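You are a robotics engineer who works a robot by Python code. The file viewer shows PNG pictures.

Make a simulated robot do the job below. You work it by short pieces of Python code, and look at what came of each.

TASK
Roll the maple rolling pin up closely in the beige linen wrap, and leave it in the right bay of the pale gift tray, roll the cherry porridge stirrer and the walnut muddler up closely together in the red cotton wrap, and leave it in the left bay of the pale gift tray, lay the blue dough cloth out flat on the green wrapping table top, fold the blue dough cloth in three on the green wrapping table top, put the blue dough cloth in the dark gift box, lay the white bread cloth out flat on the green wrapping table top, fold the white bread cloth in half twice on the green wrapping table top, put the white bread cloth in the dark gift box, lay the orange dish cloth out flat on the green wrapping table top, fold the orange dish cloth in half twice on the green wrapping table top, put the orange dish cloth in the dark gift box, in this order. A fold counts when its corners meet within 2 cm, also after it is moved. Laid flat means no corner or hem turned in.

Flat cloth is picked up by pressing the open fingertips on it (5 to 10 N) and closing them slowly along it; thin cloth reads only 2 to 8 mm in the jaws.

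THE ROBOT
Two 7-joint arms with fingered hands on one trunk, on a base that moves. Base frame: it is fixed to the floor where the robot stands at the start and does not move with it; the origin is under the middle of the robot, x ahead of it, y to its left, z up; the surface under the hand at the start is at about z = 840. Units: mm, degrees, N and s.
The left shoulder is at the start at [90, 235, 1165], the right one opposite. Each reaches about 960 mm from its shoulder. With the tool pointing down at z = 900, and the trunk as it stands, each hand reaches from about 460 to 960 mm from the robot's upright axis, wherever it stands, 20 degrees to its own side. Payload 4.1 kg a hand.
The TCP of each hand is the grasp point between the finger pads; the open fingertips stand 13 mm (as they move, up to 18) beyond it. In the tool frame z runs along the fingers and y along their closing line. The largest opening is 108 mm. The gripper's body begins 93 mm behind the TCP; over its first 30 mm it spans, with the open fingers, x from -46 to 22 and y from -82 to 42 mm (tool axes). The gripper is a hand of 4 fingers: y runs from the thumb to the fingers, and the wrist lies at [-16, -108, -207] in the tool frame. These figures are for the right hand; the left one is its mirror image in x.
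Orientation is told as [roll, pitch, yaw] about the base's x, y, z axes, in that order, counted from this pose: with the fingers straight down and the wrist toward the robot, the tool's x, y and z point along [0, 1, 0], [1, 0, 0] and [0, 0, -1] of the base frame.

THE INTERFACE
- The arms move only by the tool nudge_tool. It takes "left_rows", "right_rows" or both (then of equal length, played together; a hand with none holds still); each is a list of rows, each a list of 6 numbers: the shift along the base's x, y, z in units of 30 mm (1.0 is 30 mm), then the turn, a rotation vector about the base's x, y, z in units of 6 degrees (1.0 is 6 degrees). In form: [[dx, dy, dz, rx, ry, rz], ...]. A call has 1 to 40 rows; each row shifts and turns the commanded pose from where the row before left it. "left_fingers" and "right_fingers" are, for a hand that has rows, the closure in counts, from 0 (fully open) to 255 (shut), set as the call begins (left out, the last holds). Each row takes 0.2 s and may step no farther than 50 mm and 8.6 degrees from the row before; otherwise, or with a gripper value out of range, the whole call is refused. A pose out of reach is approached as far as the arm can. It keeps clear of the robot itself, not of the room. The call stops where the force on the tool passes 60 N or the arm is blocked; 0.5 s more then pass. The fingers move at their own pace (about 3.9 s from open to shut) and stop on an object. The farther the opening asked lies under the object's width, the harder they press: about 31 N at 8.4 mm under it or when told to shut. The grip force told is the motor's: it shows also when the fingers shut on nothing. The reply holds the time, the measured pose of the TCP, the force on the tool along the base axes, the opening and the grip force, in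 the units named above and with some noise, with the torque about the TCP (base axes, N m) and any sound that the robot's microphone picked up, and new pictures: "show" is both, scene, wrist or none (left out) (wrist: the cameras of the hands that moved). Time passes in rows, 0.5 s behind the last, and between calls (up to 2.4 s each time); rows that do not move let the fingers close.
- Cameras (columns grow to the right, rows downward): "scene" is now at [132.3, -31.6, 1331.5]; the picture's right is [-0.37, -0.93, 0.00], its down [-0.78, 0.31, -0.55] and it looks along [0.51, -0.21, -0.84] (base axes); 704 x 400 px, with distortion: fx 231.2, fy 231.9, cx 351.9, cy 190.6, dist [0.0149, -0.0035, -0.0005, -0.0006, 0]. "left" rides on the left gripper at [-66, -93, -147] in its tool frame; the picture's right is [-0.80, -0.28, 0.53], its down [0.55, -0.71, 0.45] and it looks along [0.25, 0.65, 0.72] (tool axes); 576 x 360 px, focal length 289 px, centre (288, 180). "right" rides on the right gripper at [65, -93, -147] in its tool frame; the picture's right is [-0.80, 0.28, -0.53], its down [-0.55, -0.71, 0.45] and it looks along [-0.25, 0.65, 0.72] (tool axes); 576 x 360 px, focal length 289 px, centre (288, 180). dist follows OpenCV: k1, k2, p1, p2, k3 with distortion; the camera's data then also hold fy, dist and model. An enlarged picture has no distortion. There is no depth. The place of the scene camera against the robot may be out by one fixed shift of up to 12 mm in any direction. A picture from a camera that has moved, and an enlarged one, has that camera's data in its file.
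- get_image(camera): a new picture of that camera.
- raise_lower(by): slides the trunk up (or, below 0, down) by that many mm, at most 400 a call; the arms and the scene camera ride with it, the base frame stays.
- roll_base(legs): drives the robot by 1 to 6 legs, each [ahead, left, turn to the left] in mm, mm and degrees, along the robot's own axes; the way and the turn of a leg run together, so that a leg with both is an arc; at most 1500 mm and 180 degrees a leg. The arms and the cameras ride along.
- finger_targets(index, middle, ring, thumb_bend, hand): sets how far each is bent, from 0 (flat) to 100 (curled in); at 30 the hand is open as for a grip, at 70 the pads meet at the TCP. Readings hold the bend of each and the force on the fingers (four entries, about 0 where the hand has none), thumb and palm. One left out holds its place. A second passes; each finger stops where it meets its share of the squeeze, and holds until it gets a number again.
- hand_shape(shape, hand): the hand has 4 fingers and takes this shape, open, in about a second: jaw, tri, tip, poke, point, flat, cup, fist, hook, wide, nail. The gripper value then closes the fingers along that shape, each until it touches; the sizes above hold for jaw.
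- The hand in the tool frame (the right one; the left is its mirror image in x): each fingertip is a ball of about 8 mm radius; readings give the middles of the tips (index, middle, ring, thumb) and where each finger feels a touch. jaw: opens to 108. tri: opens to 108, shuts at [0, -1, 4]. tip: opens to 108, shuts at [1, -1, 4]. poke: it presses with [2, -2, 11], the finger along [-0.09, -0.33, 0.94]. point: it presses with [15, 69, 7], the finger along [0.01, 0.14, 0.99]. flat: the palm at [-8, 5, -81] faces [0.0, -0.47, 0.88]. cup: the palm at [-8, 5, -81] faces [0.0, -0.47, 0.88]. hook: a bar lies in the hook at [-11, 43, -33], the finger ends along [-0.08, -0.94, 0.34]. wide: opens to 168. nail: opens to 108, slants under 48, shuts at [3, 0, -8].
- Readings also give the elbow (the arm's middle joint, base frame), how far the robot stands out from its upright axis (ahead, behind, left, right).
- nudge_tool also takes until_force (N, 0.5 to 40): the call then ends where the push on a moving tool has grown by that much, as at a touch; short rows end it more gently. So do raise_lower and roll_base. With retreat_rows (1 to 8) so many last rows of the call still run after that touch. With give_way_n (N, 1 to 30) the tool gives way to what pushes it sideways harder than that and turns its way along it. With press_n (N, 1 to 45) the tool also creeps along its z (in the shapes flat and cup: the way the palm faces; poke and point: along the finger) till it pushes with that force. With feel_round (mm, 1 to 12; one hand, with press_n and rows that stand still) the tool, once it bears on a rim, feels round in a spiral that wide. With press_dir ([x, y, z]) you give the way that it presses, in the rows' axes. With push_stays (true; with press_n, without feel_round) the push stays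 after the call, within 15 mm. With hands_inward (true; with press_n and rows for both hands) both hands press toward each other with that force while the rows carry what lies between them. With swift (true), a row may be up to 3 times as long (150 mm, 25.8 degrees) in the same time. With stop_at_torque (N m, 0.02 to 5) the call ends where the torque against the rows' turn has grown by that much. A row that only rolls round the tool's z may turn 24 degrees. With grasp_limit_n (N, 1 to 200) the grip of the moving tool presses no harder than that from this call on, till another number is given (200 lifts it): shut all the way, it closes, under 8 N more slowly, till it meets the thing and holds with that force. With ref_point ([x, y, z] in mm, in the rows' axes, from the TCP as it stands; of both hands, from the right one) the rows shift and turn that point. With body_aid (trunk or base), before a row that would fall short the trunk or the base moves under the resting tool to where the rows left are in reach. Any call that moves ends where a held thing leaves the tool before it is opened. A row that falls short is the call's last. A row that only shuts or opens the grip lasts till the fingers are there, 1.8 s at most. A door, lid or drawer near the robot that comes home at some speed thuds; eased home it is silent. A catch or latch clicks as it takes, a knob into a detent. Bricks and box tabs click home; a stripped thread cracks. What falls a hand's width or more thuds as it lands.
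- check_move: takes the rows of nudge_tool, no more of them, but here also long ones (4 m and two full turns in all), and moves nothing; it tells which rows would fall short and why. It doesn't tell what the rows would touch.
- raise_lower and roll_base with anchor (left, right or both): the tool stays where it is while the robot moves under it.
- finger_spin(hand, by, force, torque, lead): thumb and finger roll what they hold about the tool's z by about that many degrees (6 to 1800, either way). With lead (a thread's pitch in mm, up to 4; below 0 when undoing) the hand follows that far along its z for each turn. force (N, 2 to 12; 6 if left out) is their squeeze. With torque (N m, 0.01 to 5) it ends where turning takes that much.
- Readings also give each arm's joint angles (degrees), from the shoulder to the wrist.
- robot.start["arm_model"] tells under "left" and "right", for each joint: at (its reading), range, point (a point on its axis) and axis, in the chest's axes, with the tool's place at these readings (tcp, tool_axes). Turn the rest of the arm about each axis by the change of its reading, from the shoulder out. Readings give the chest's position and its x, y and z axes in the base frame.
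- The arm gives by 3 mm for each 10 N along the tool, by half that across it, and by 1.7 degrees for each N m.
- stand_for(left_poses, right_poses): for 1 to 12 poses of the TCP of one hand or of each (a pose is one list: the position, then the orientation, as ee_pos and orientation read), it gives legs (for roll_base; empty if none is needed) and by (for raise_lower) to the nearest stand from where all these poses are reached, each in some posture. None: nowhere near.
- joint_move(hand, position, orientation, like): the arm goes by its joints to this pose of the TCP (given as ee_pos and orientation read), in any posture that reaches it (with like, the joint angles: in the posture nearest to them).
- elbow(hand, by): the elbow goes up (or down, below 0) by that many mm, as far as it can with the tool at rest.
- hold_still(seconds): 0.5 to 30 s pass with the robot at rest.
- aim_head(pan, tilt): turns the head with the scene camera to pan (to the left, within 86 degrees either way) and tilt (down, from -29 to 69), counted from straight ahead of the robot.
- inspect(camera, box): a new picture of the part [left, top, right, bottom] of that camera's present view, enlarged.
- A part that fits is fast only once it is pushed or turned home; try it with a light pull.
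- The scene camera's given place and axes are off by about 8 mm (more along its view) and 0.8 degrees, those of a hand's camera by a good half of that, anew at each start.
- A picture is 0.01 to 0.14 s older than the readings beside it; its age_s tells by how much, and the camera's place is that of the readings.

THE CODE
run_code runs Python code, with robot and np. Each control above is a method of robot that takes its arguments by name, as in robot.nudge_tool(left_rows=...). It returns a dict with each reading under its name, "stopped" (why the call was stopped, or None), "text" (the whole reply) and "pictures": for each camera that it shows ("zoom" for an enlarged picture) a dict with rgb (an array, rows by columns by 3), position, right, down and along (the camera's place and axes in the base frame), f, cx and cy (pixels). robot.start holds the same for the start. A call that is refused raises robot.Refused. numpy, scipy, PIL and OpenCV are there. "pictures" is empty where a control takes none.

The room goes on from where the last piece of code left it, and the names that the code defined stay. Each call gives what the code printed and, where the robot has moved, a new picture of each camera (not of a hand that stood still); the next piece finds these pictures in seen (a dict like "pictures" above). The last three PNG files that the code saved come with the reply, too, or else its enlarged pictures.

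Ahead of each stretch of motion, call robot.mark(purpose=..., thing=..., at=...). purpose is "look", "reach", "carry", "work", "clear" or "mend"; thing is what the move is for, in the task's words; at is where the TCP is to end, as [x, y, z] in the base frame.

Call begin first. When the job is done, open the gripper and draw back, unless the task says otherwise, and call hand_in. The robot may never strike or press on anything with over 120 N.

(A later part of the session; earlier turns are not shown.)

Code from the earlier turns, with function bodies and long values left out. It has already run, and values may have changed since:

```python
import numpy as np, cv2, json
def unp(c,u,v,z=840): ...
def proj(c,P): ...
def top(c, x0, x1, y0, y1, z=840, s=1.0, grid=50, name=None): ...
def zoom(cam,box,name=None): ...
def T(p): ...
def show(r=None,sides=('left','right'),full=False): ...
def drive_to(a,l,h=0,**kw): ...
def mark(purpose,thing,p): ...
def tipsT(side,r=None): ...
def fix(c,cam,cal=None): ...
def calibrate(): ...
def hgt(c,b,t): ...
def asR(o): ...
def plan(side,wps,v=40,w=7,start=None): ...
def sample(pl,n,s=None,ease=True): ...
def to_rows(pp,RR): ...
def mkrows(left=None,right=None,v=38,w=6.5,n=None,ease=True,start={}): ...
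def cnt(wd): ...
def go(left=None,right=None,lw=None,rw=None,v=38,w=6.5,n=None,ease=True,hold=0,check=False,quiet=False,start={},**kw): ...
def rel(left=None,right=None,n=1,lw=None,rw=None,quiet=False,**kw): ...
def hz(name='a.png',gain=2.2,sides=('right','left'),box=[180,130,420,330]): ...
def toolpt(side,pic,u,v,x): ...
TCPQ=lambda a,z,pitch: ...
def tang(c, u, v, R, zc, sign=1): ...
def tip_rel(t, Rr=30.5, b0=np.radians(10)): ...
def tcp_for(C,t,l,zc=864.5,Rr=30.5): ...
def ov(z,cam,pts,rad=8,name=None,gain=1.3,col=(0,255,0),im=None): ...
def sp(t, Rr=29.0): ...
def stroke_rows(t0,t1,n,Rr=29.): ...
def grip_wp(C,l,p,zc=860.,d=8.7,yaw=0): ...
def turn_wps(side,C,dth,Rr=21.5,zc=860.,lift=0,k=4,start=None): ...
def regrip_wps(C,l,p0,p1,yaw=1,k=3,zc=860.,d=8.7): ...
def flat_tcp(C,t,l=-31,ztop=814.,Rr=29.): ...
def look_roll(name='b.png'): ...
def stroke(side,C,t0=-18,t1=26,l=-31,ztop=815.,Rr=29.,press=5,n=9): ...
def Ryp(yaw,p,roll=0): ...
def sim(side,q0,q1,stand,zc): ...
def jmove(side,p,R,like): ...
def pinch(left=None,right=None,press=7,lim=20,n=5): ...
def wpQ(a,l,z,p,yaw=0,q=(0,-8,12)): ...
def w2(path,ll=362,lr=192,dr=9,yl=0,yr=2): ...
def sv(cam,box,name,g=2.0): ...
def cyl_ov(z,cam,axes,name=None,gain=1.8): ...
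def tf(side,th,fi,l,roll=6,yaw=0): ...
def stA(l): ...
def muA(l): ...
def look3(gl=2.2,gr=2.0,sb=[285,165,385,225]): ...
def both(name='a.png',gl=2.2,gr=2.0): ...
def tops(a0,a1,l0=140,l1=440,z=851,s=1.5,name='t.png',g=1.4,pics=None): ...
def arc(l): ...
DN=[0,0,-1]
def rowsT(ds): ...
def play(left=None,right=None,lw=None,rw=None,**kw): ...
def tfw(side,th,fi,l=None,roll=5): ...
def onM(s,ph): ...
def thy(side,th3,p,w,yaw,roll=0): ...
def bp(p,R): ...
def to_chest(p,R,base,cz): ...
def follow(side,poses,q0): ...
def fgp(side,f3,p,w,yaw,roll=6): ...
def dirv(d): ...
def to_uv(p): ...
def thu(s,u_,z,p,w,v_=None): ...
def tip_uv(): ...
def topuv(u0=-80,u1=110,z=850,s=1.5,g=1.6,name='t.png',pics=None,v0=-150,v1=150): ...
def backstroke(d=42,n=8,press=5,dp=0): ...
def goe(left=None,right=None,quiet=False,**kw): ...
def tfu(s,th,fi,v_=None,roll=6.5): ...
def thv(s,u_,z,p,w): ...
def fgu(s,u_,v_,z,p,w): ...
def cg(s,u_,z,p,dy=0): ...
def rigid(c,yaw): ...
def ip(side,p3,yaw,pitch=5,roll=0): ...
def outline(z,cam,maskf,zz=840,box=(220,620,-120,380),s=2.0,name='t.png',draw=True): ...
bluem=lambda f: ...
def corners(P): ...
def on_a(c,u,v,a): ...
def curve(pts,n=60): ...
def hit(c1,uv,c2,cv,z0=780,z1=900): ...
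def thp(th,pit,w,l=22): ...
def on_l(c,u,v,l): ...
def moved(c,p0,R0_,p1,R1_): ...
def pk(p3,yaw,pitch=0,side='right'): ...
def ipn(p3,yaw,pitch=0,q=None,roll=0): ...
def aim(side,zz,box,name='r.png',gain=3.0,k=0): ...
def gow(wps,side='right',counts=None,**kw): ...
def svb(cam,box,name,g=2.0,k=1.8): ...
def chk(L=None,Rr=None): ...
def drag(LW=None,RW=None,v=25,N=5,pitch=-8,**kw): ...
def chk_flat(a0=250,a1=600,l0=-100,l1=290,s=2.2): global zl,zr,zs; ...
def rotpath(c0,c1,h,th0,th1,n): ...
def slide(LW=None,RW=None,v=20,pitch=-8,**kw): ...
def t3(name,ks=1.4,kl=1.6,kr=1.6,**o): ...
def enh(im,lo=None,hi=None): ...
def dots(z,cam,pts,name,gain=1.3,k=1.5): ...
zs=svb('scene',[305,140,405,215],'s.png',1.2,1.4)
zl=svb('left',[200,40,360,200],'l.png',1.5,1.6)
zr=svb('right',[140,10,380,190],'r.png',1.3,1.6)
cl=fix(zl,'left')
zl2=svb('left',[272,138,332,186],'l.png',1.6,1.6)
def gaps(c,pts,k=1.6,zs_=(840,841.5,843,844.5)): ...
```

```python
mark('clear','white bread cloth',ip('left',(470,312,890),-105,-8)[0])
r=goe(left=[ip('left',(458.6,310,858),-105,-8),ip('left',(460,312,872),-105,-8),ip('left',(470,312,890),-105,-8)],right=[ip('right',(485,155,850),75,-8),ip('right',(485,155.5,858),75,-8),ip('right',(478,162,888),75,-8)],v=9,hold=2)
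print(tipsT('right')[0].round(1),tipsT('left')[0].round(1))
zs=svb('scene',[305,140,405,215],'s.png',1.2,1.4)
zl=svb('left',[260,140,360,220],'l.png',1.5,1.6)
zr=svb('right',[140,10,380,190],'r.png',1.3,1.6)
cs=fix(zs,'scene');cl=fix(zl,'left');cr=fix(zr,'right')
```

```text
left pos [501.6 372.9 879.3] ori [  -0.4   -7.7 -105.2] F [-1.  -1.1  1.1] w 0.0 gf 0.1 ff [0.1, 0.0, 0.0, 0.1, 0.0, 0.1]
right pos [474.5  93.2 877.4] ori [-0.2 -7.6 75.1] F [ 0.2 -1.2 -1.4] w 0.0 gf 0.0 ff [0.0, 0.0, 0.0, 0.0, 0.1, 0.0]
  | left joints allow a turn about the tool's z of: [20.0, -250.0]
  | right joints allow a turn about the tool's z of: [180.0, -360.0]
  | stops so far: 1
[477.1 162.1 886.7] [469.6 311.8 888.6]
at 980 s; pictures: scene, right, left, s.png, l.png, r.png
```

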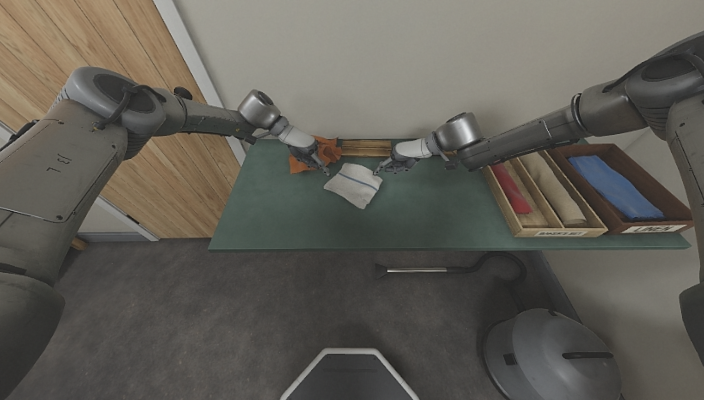

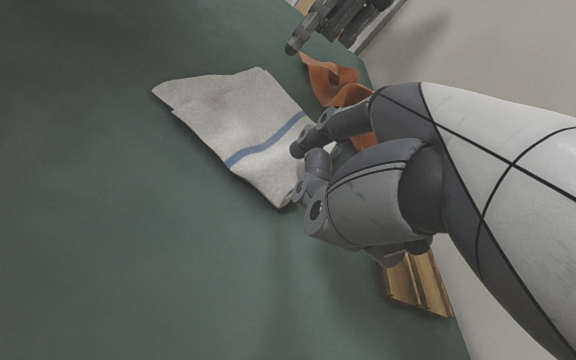

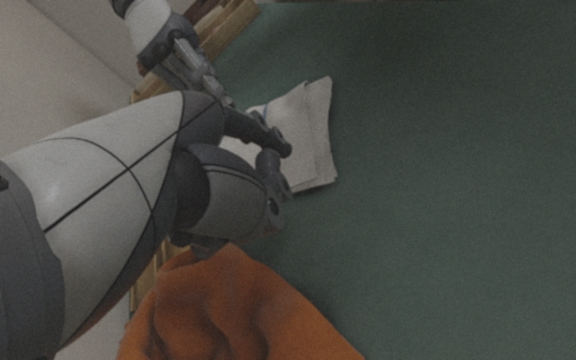

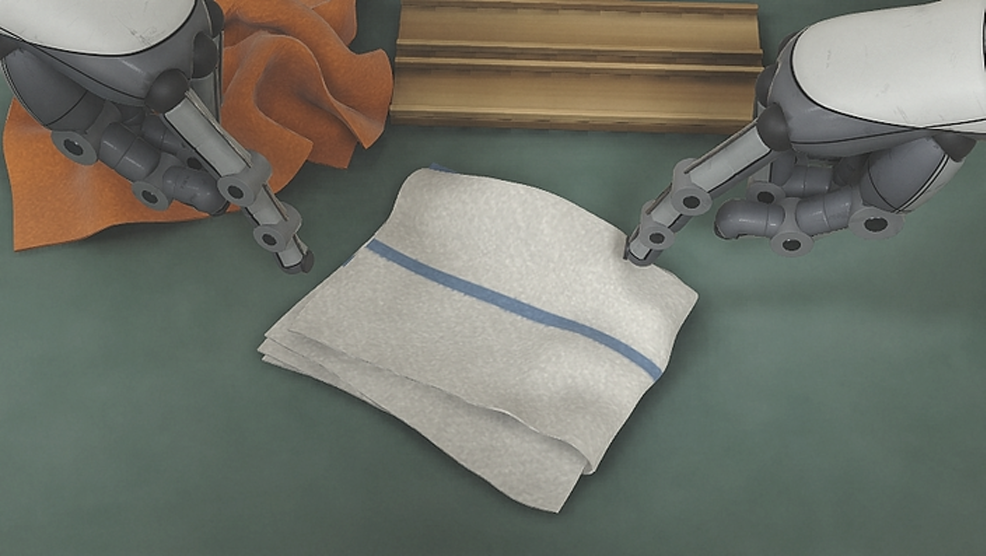

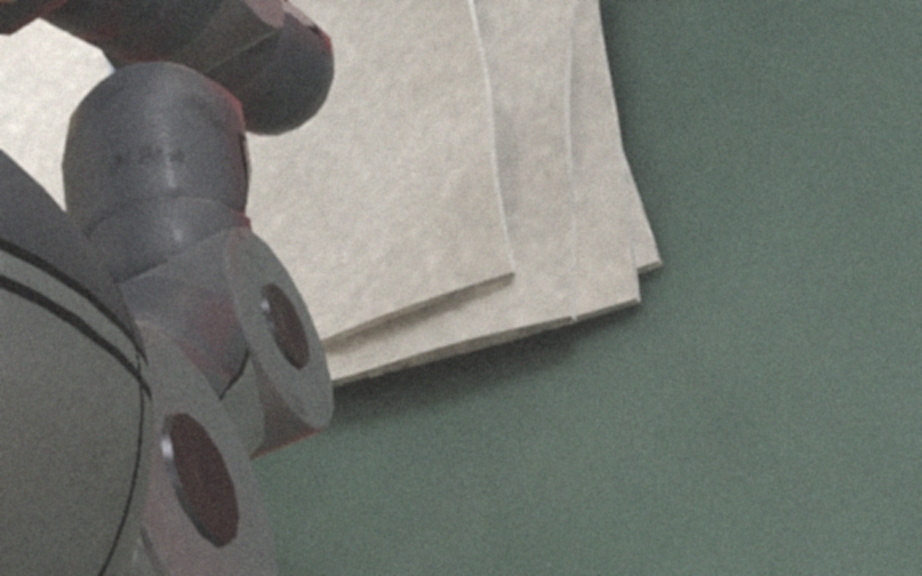

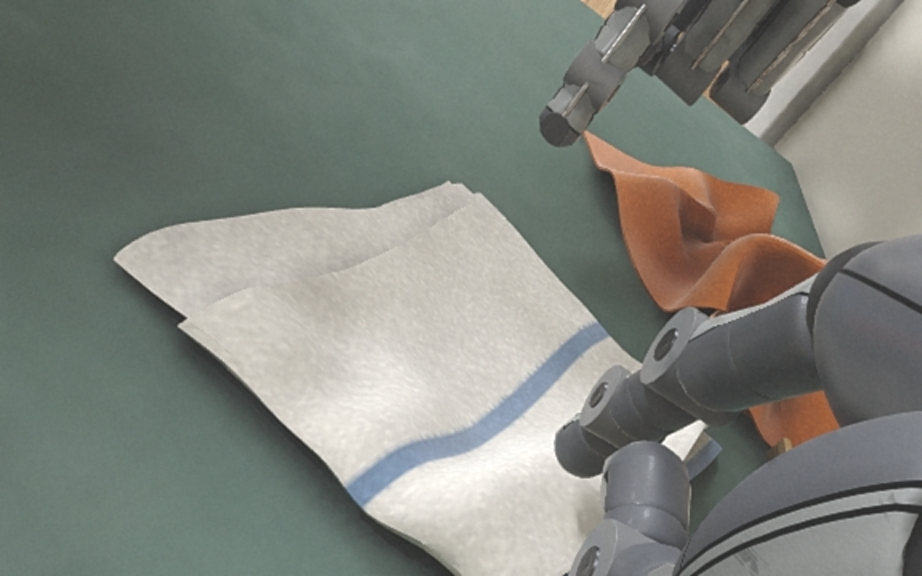

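```python
Q=gaps(cl,[(661,264),(639,301),(575,318),(513,274)])
zs=svb('scene',[315,172,340,197],'s.png',1.3,1.4); cs=fix(zs,'scene')
zr=svb('right',[230,50,290,90],'r.png',1.3,1.6); cr=fix(zr,'right')
```

```text
[[452.1, 328.4], [457.1, 331.7], [463.7, 328.1], [465.1, 317.0]]
{'1-2': 6.2, '1-3': 12.0, '1-4': 17.9, '2-3': 7.7, '2-4': 17.0, '3-4': 11.3}
at 980 s; pictures: s.png, r.png
```

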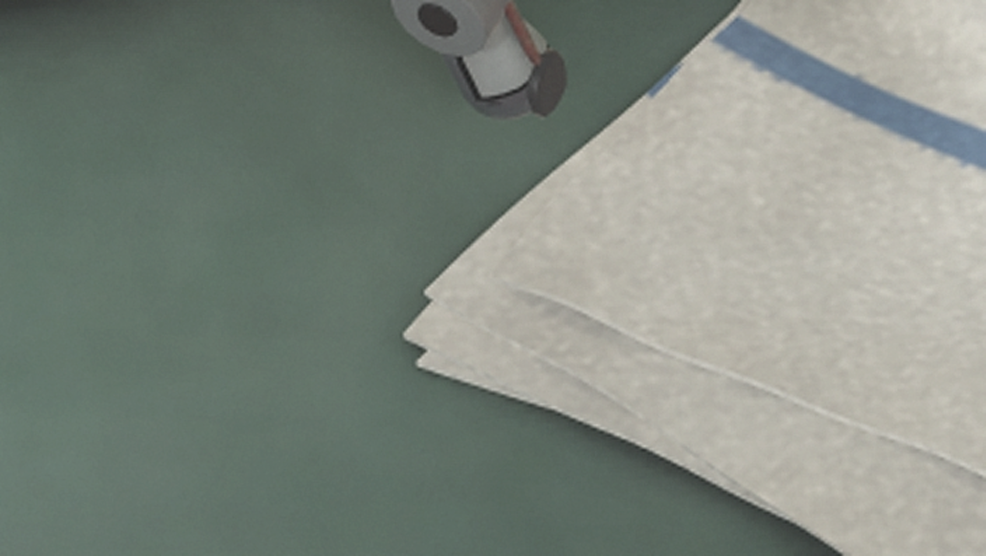

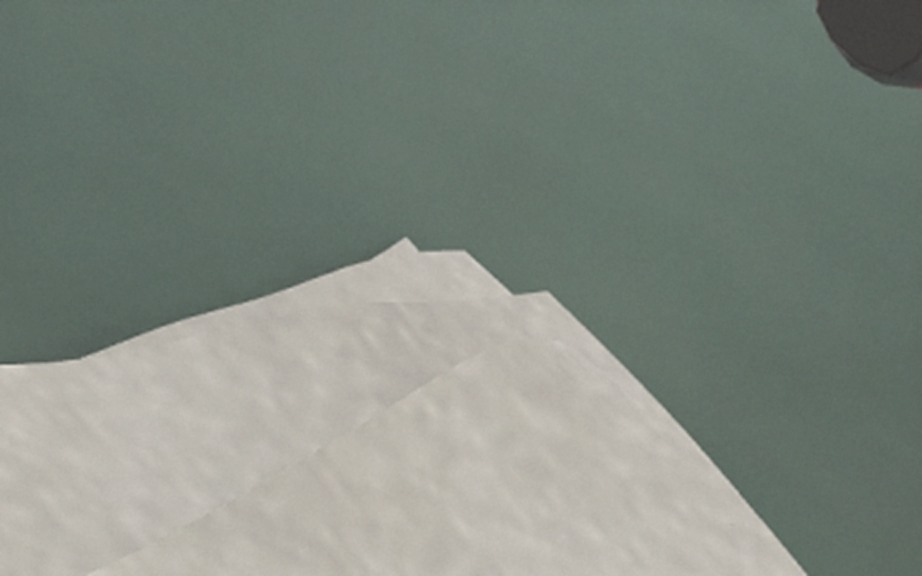

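```python
P=[t3('c1',s=(416,363),l=(661,264),r=(406,237)),t3('c2',s=(403,335),l=(639,301),r=(466,251)),t3('c3',s=(424,292),l=(575,318),r=(548,291)),t3('c4',s=(512,289),l=(513,274))]
print({f'{i+1}-{j+1}':round(float(np.linalg.norm(P[i]-P[j])),1) for i in range(4) for j in range(i+1,4)})
print(proj(cr,P[3])*1.6)
zs=zoom('scene',[305,140,405,215]); top(fix(zs,'scene'),340,610,100,360,z=842,s=3,grid=10,name='t.png');
```

```text
c1 [453.7 328.5 840.1] [[0.7, -5.7], [-6.3, 6.2], [-19.6, -7.5]]
c2 [458.8 330.8 840.6] [[0.8, -5.4], [-7.4, 6.6], [-20.3, -8.0]]
c3 [465.6 327.8 842.9] [[0.8, -4.9], [-8.0, 6.5], [-20.4, -7.9]]
c4 [465.1 314.4 842.2] [[-0.4, 0.7], [-1.0, -0.0]]
{'1-2': 5.6, '1-3': 12.2, '1-4': 18.3, '2-3': 7.7, '2-4': 17.7, '3-4': 13.5}
[498.75608308 368.43924234]
at 980 s; pictures: t.png
```

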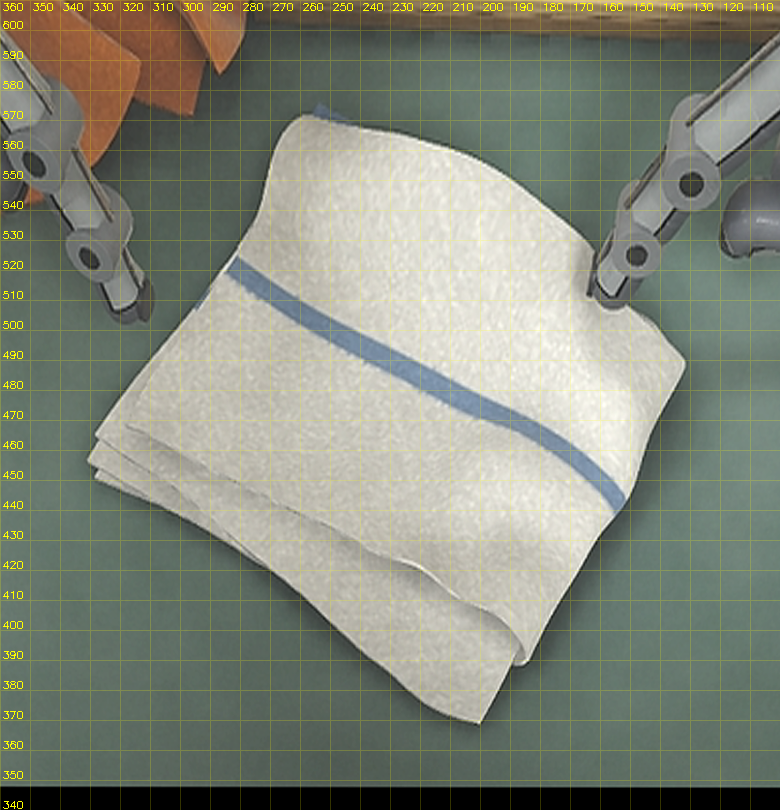

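```python
O=np.array([458,330.]); e1=np.array([.848,-.53]); e2=np.array([-.53,-.848])
PR=O+40*e1+55*e2; PL=O+126*e1+55*e2; print(PR,PL)
Lw=[ip('left',(505,275,893),-97,-8),ip('left',(*PL,892),-85,-8),ip('left',(*PL,888),-85,-8)]
Rw=[ip('right',(470,215,885),72,-8),ip('right',(*PR,868),68,-8),ip('right',(*PR,853),68,-8)]
chk(Lw,Rw)
```

```text
[462.77 262.16] [535.698 216.58 ]
every row is in reach
at 980 s; pictures: scene
```

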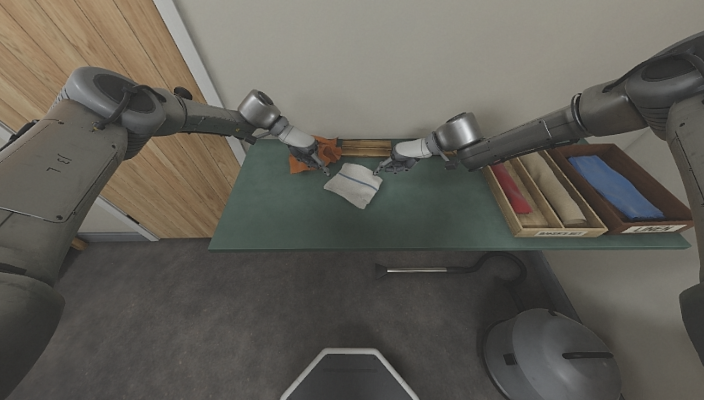

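```python
mark('reach','white bread cloth',Rw[-1][0])
r=goe(left=Lw,right=Rw,v=22,hold=1)
print(tipsT('right')[0].round(1),tipsT('left')[0].round(1))
zs=svb('scene',[305,140,405,215],'s.png',1.2,1.4)
zl=svb('left',[200,60,440,240],'l.png',1.5,1.6)
zr=svb('right',[200,60,440,240],'r.png',1.3,1.6)
cs=fix(zs,'scene');cl=fix(zl,'left');cr=fix(zr,'right')
```

```text
left pos [544.2 285.4 878.4] ori [  0.3  -8.1 -85. ] F [-0.4 -0.6  1.6] w 0.0 gf 0.0 ff [0.1, 0.0, 0.0, 0.0, 0.1, 0.1]
right pos [450.7 194.2 842.9] ori [-0.1 -8.1 68. ] F [-0.6 -0.5 -0.1] w 0.0 gf 0.1 ff [0.0, 0.0, 0.0, 0.0, 0.0, 0.1]
  | left joints allow a turn about the tool's z of: [20.0, -190.0]
  | right joints allow a turn about the tool's z of: [170.0, -360.0]
  | stops so far: 1
[461.7 262.1 852.8] [535.4 217.  888. ]
at 982 s; pictures: scene, right, left, s.png, l.png, r.png
```

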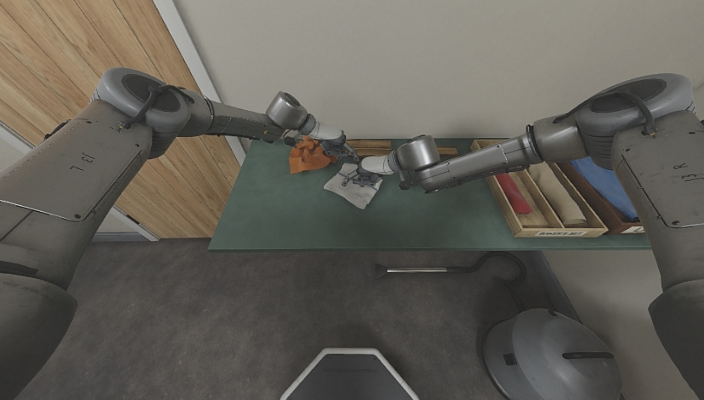

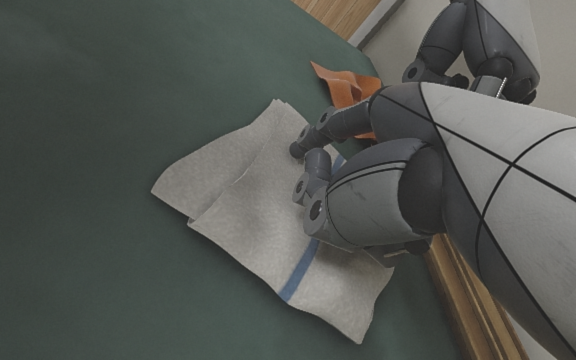

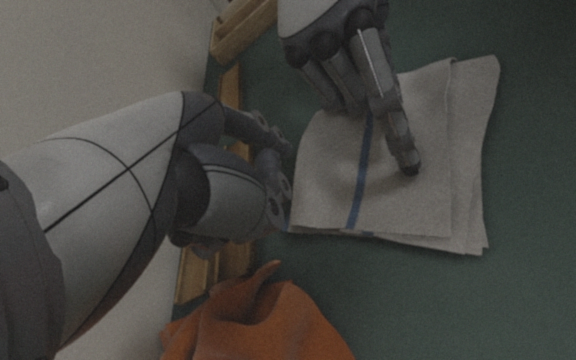

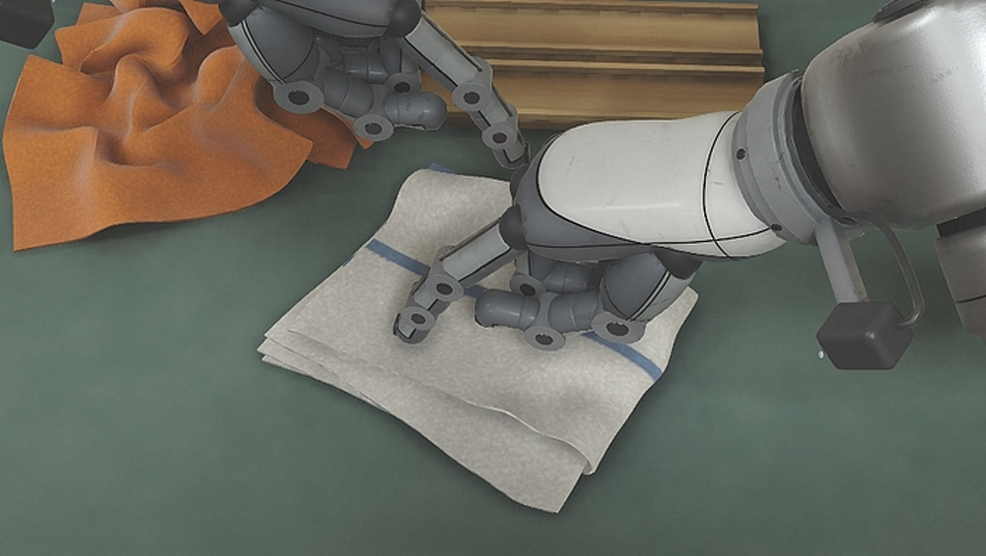

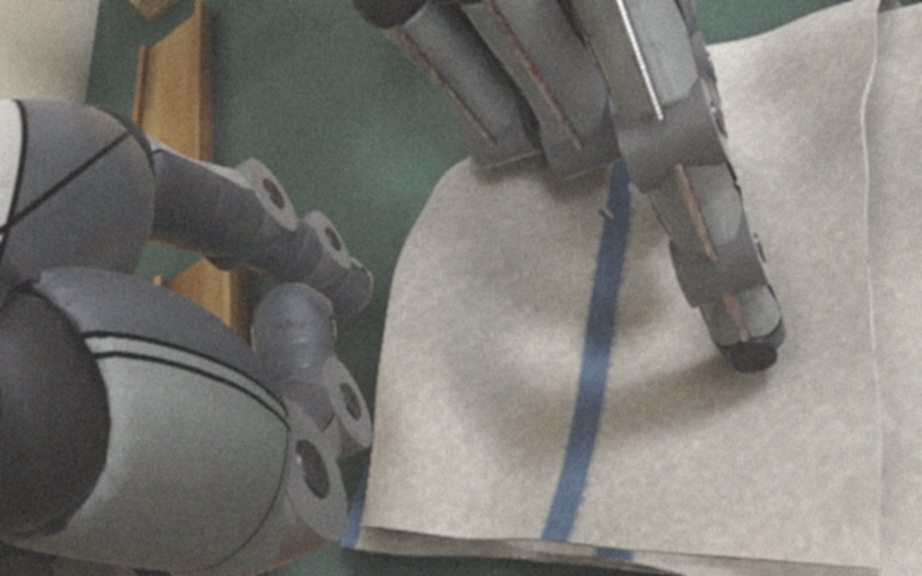

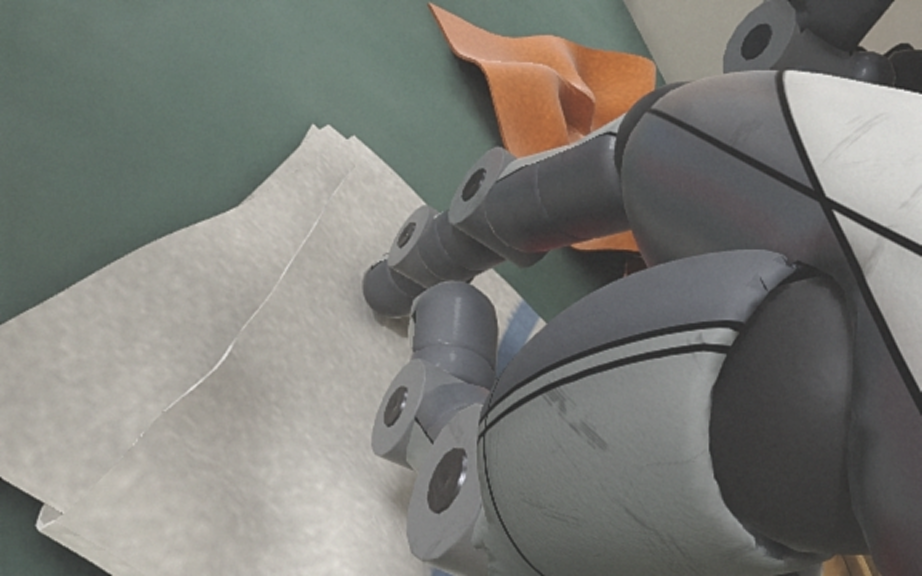

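```python
t3('flap spine corner',s=(421,170),l=(362,527))
t3('base spine corner',s=(433,163),l=(343,545))
t3('stripe top far',s=(375,239),l=(541,538))
t3('stripe top near',s=(367,248),l=(570,541))
# spine outline seen from both
cv=curve([(np.array(p)/1.4) for p in [(421,169),(450,172),(480,176),(510,181)]])
for uv in [(372,430),(380,360),(390,290),(410,230),(440,180)]:
    print(uv,[unp(cl,uv[0]/1.6,uv[1]/1.6,z)[:2].round(0).tolist() for z in (845,855,865)],hit(cl,np.array(uv)/1.6,cs,cv,835,890))
zl2=svb('left',[270,205,400,250],'l.png',1.6,1.6)
```

```text
flap spine corner [559.3 258.8 852.7] [[0.1, -0.2], [0.4, 0.1]]
base spine corner [571.1 253.6 844.8] [[-0.3, 1.0], [-1.6, -0.5]]
stripe top far [519.6 280.  846.3] [[-0.1, 0.2], [-0.4, -0.2]]
stripe top near [514.  283.6 846.1] [[-0.2, 0.3], [-0.8, -0.3]]
(372, 430) [[556.0, 223.0], [551.0, 234.0], [545.0, 244.0]] (array([546.2, 242.3, 863.5]), np.float64(0.0))
(380, 360) [[549.0, 200.0], [544.0, 212.0], [539.0, 223.0]] (array([536.9, 229. , 870. ]), np.float64(0.1))
(390, 290) [[540.0, 174.0], [536.0, 187.0], [532.0, 201.0]] (array([526.4, 217.7, 878. ]), np.float64(0.4))
(410, 230) [[529.0, 153.0], [525.0, 168.0], [522.0, 182.0]] (array([512.9, 217.4, 889.5]), np.float64(1.9))
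(440, 180) [[514.0, 139.0], [511.0, 154.0], [509.0, 169.0]] (array([502.1, 206.9, 889.5]), np.float64(23.1))
at 982 s; pictures: l.png
```

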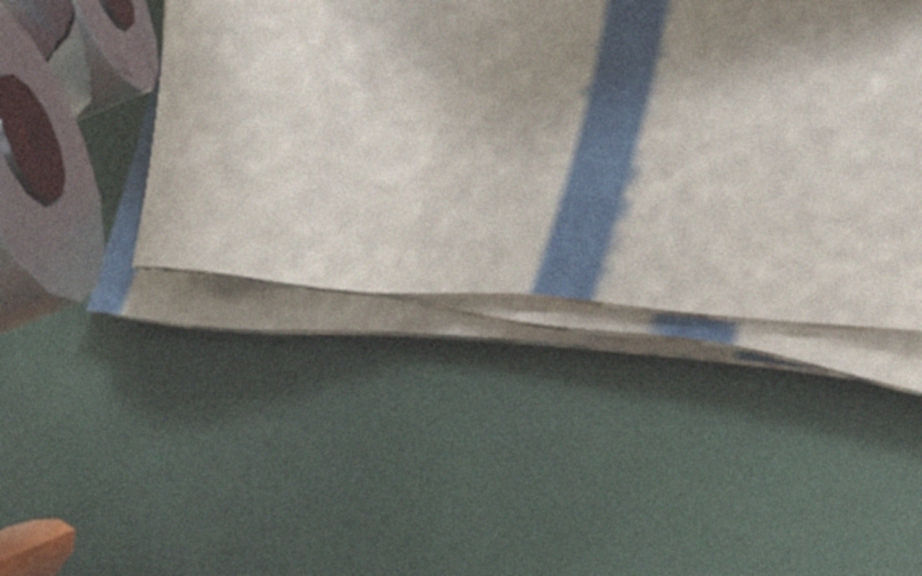

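```python
PL=O+108*e1+55*e2; print(PL)
mark('work','white bread cloth',ip('left',(*PL,853),-85,-8)[0])
r=goe(left=[ip('left',(*(PL+3*e1),889),-85,-8),ip('left',(*(PL+1*e1),872),-85,-8),ip('left',(*PL,854),-85,-8)],v=9,hold=1)
print(tipsT('right')[0].round(1),tipsT('left')[0].round(1))
zs=svb('scene',[305,140,405,215],'s.png',1.2,1.4)
zl=svb('left',[270,70,530,270],'l.png',1.7,1.6)
zr=svb('right',[200,60,440,240],'r.png',1.3,1.6)
cs=fix(zs,'scene');cl=fix(zl,'left');cr=fix(zr,'right')
```

```text
[520.434 226.12 ]
left pos [529.2 295.1 844. ] ori [ -0.2  -8.1 -84.9] F [-0.1  0.3  2.4] w 0.0 gf 0.1 ff [0.0, 0.0, 0.1, 0.0, 0.0, 0.0]
  | left joints allow a turn about the tool's z of: [20.0, -190.0]
  | stops so far: 1
[461.7 261.9 853.1] [520.4 226.7 853.7]
at 983 s; pictures: scene, left, s.png, l.png, r.png
```

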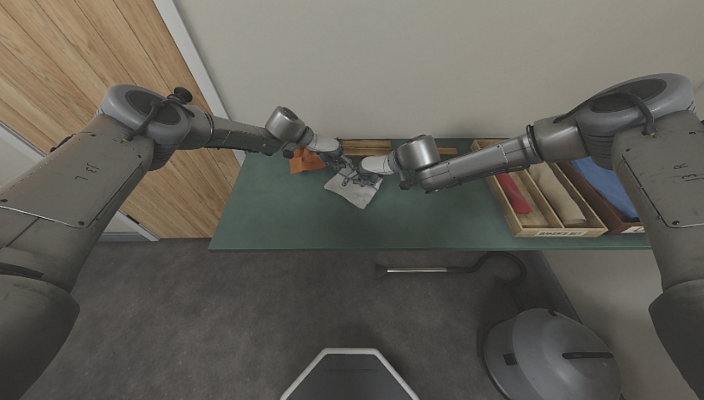

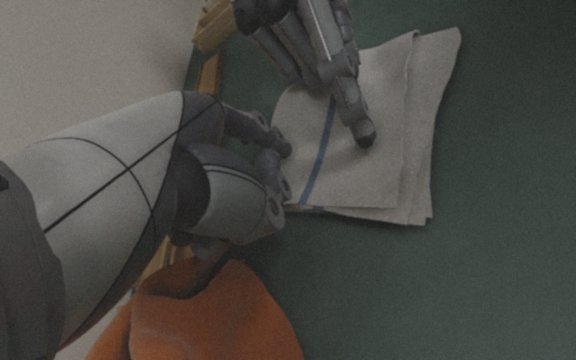

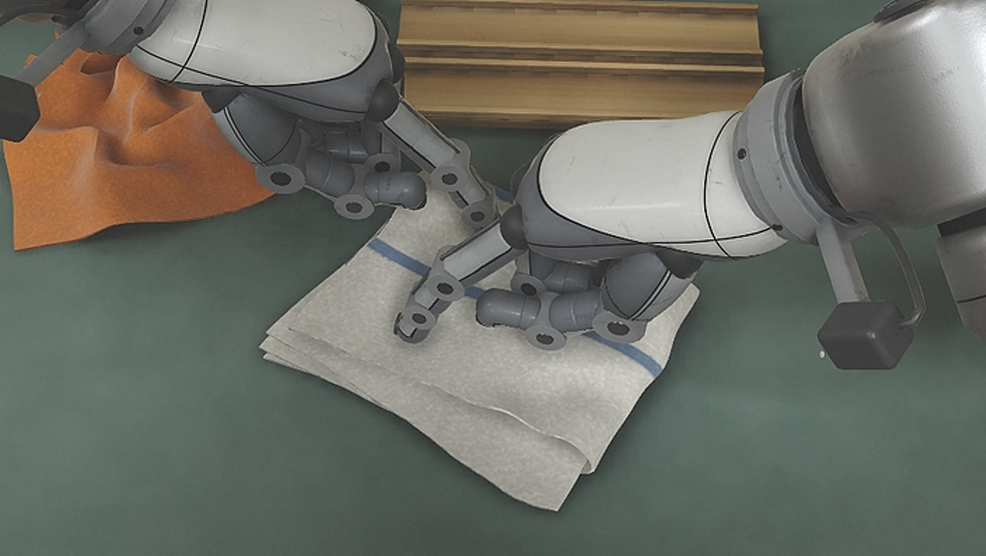

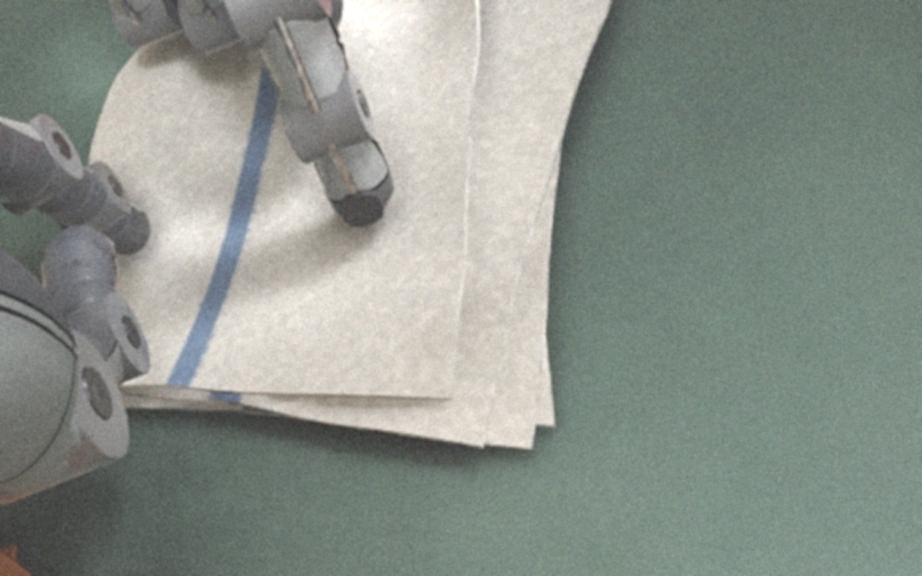

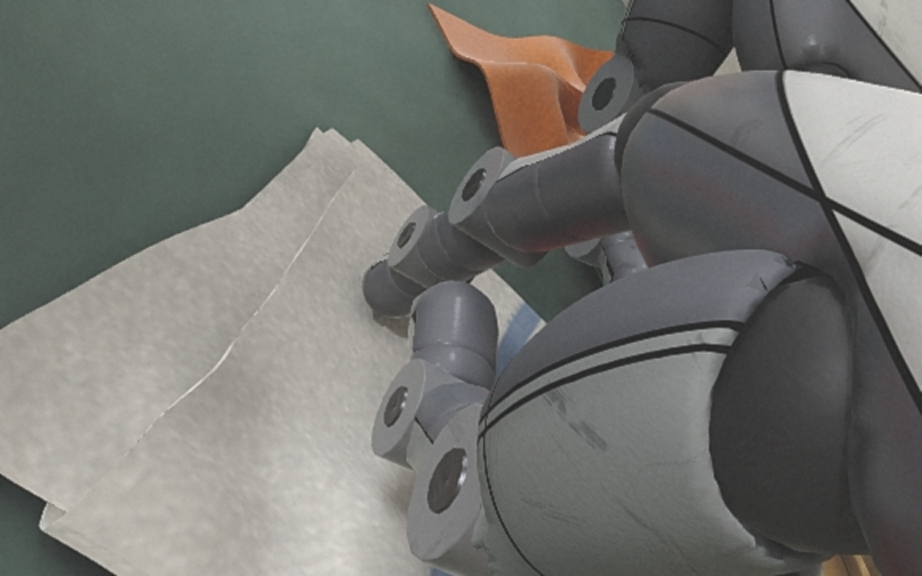

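```python
Q=gaps(cl,[(554,426),(532,448),(485,446),(450,398)])
r=rel(left=(0,0,0),n=4,press_n=5,press_dir=DN,quiet=True)
p0=np.array([462.5,262.]); 
mark('work','white bread cloth',ip('right',(*(p0-10*e1),851.3),68,-8)[0])
r=goe(right=[ip('right',(*(p0-1*e1),851.3),68,-8),ip('right',(*(p0-10*e1),851.3),68,-8)],v=3,hold=1)
show(sides=['left'])
print(tipsT('right')[0].round(1),tipsT('left')[0].round(1))
zs=svb('scene',[305,140,405,215],'s.png',1.2,1.4)
zl=svb('left',[270,70,530,270],'l.png',1.7,1.6)
cs=fix(zs,'scene');cl=fix(zl,'left')
```

```text
[[452.8, 325.9], [457.6, 328.7], [464.1, 325.6], [465.4, 314.9]]
{'1-2': 5.8, '1-3': 11.7, '1-4': 17.3, '2-3': 7.3, '2-4': 16.2, '3-4': 10.9}
right pos [442.8 198.7 841.1] ori [-0.1 -8.2 67.9] F [ 1.6 -2.   2. ] w 103.7 gf 0.0 ff [0.0, 0.0, 0.1, 0.1, 0.0, 0.0]
  | right joints allow a turn about the tool's z of: [170.0, -360.0]
  | stops so far: 1
left pos [529.  295.4 841.8] ori [ -0.2  -8.1 -84.9] F [-0.7  0.7  2.7] w 103.7 gf 0.0 ff [0.0, 0.1, 0.0, 0.0, 0.0, 0.0]
  | right joints allow a turn about the tool's z of: [170.0, -360.0]
  | stops so far: 1
[454.  266.7 851.2] [520.3 228.  851.3]
at 986 s; pictures: scene, right, left, s.png, l.png
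```

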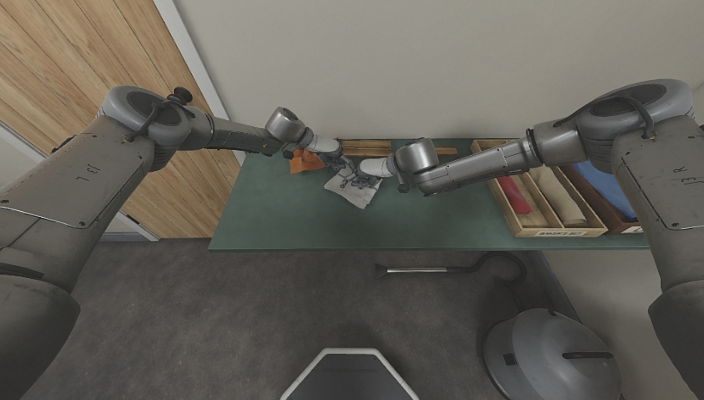

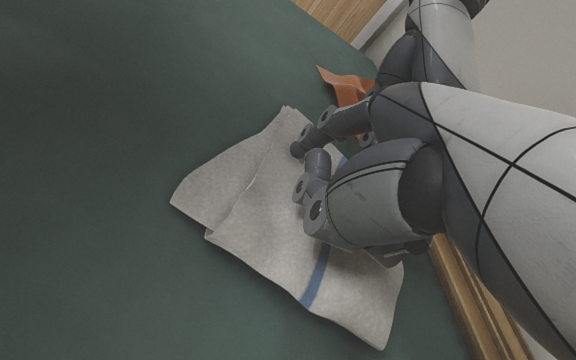

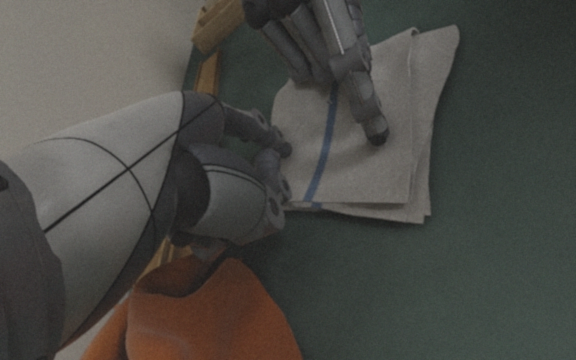

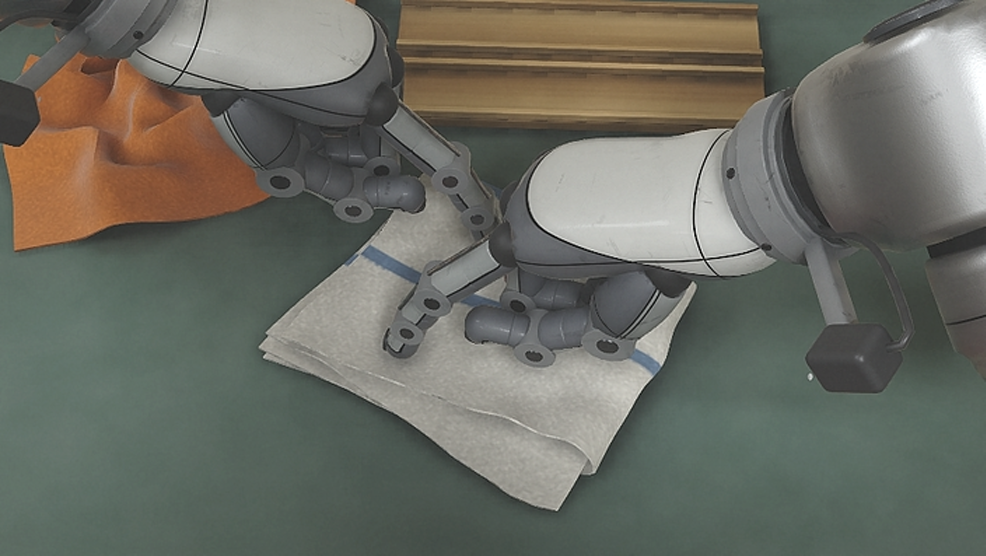

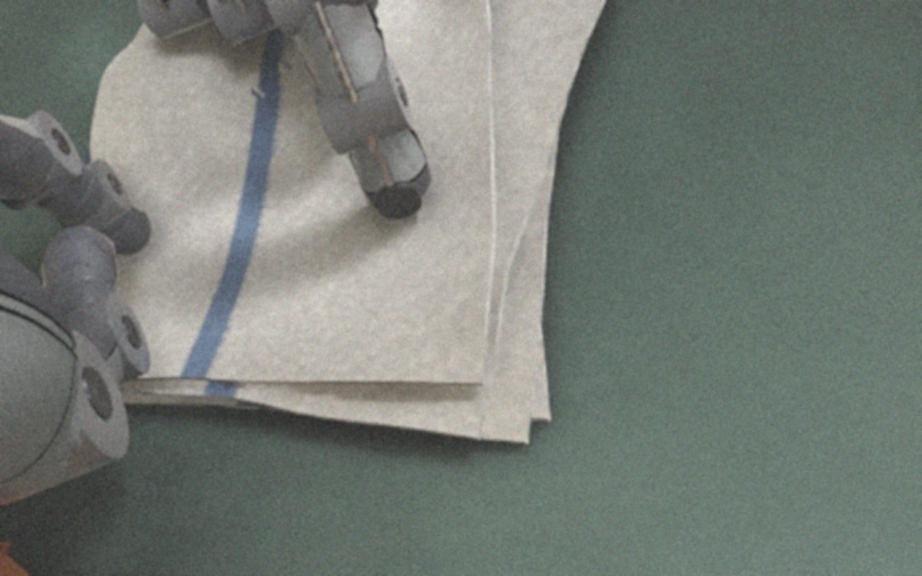

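```python
Q=gaps(cl,[(551,420),(529,442),(481,439),(482,383)])
z=zoom('scene',(300,215,460,275)); top(fix(z,'scene'),215,275,60,300,z=838.5,s=4,grid=10,name='t.png')
tl,tr=tipsT('left')[0],tipsT('right')[0]
c0=(tl[:2]+tr[:2])/2; h=np.linalg.norm(tl[:2]-tr[:2])/2; th0=np.degrees(np.arctan2(*(tl[:2]-tr[:2])[::-1])); print(c0,h,th0)
L,Rr=rotpath(c0,(300,172),h,th0,93.4,8); L2,R2=rotpath((300,172),(252,168.5),h,93.4,93.4,2)
L+=L2[1:];Rr+=R2[1:]
n=len(L); LW=[(*p,-85+25*i/(n-1)) for i,p in enumerate(L)][1:]; RW=[(*p,68-23*i/(n-1)) for i,p in enumerate(Rr)][1:]
print(np.round(LW),np.round(RW))
chk([ip('left',(a,l,851),y,-8) for a,l,y in LW],[ip('right',(a,l,851),y,-8) for a,l,y in RW])
```

```text
[[452.5, 326.5], [457.3, 329.3], [463.8, 326.0], [459.1, 317.1]]
{'1-2': 5.8, '1-3': 11.6, '1-4': 12.3, '2-3': 7.4, '2-4': 12.8, '3-4': 10.2}
[487.14133176 247.31982394] 38.37665412175002 -30.269673917655112
[[498. 228. -82.]
 [472. 229. -79.]
 [442. 230. -76.]
 [409. 229. -72.]
 [374. 226. -69.]
 [336. 220. -66.]
 [298. 210. -63.]
 [250. 207. -60.]] [[423. 245.  65.]
 [395. 222.  62.]
 [372. 200.  59.]
 [351. 179.  56.]
 [333. 161.  54.]
 [317. 146.  51.]
 [302. 134.  48.]
 [254. 130.  45.]]
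every row is in reach
at 986 s; pictures: scene, t.png
```

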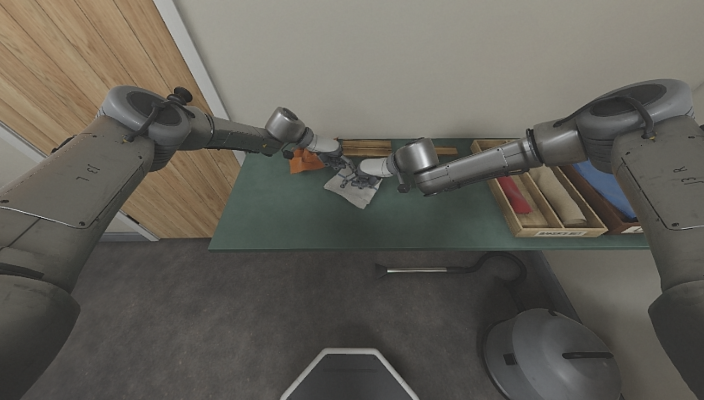

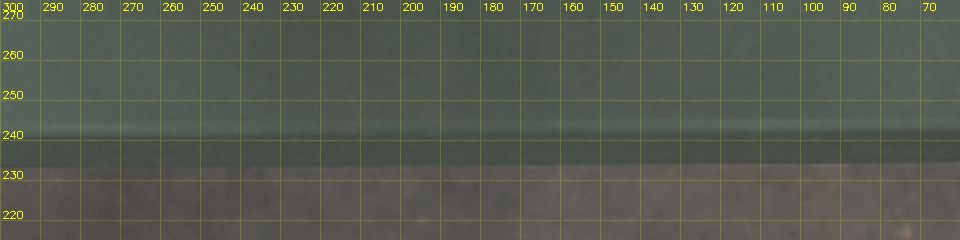

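```python
r=rel(right=(0,0,0),left=(0,0,0),n=3,press_n=5,press_dir=DN,quiet=True)
tl,tr=tipsT('left')[0],tipsT('right')[0]; print(tl,tr)
c0=(tl[:2]+tr[:2])/2; h=np.linalg.norm(tl[:2]-tr[:2])/2; th0=np.degrees(np.arctan2(*(tl[:2]-tr[:2])[::-1]))
L,Rr=rotpath(c0,(300,172),h,th0,93.4,8); L2,R2=rotpath((300,172),(255,168.5),h,93.4,93.4,2)
L+=L2[1:];Rr+=R2[1:]
n=len(L); LW=[(*p,-85+20*i/(n-1)) for i,p in enumerate(L)][1:]; RW=[(*p,68-23*i/(n-1)) for i,p in enumerate(Rr)][1:]
mark('carry','white bread cloth',ip('right',(*RW[-1][:2],851),45,-8)[0])
r=slide(LW,RW,v=15)
zs=svb('scene',[335,195,425,270],'s.png',1.2,1.4)
zl=svb('left',[200,40,540,290],'l.png',1.7,1.6)
zr=svb('right',[60,40,400,290],'r.png',1.3,1.6)
cs=fix(zs,'scene');cl=fix(zl,'left');cr=fix(zr,'right')
```

```text
[520.43218339 227.30043213 850.12118942] [453.97953371 266.20925771 850.99770833]
left pos [237.1 274.4 841. ] ori [  0.2  -8.1 -64.7] F [-0.6 -0.2  4.1] w 0.0 gf 0.1 ff [0.1, 0.0, 0.2, 0.0, 0.1, 0.0]
right pos [220.   72.5 840.9] ori [ 0.1 -8.1 45.3] F [ 1.2 -1.4  3.1] w 103.7 gf 0.1 ff [0.0, 0.1, 0.0, 0.0, 0.0, 0.0]
  | left joints allow a turn about the tool's z of: [220.0, -90.0]
  | right joints allow a turn about the tool's z of: [80.0, -250.0]
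  | stops so far: 1
tips [[251.4, 207.2, 851.0], [256.2, 130.7, 850.0]] elbows [[200.0, 703.0, 1188.0], [38.0, -335.0, 1153.0]]
at 993 s; pictures: scene, right, left, s.png, l.png, r.png
```

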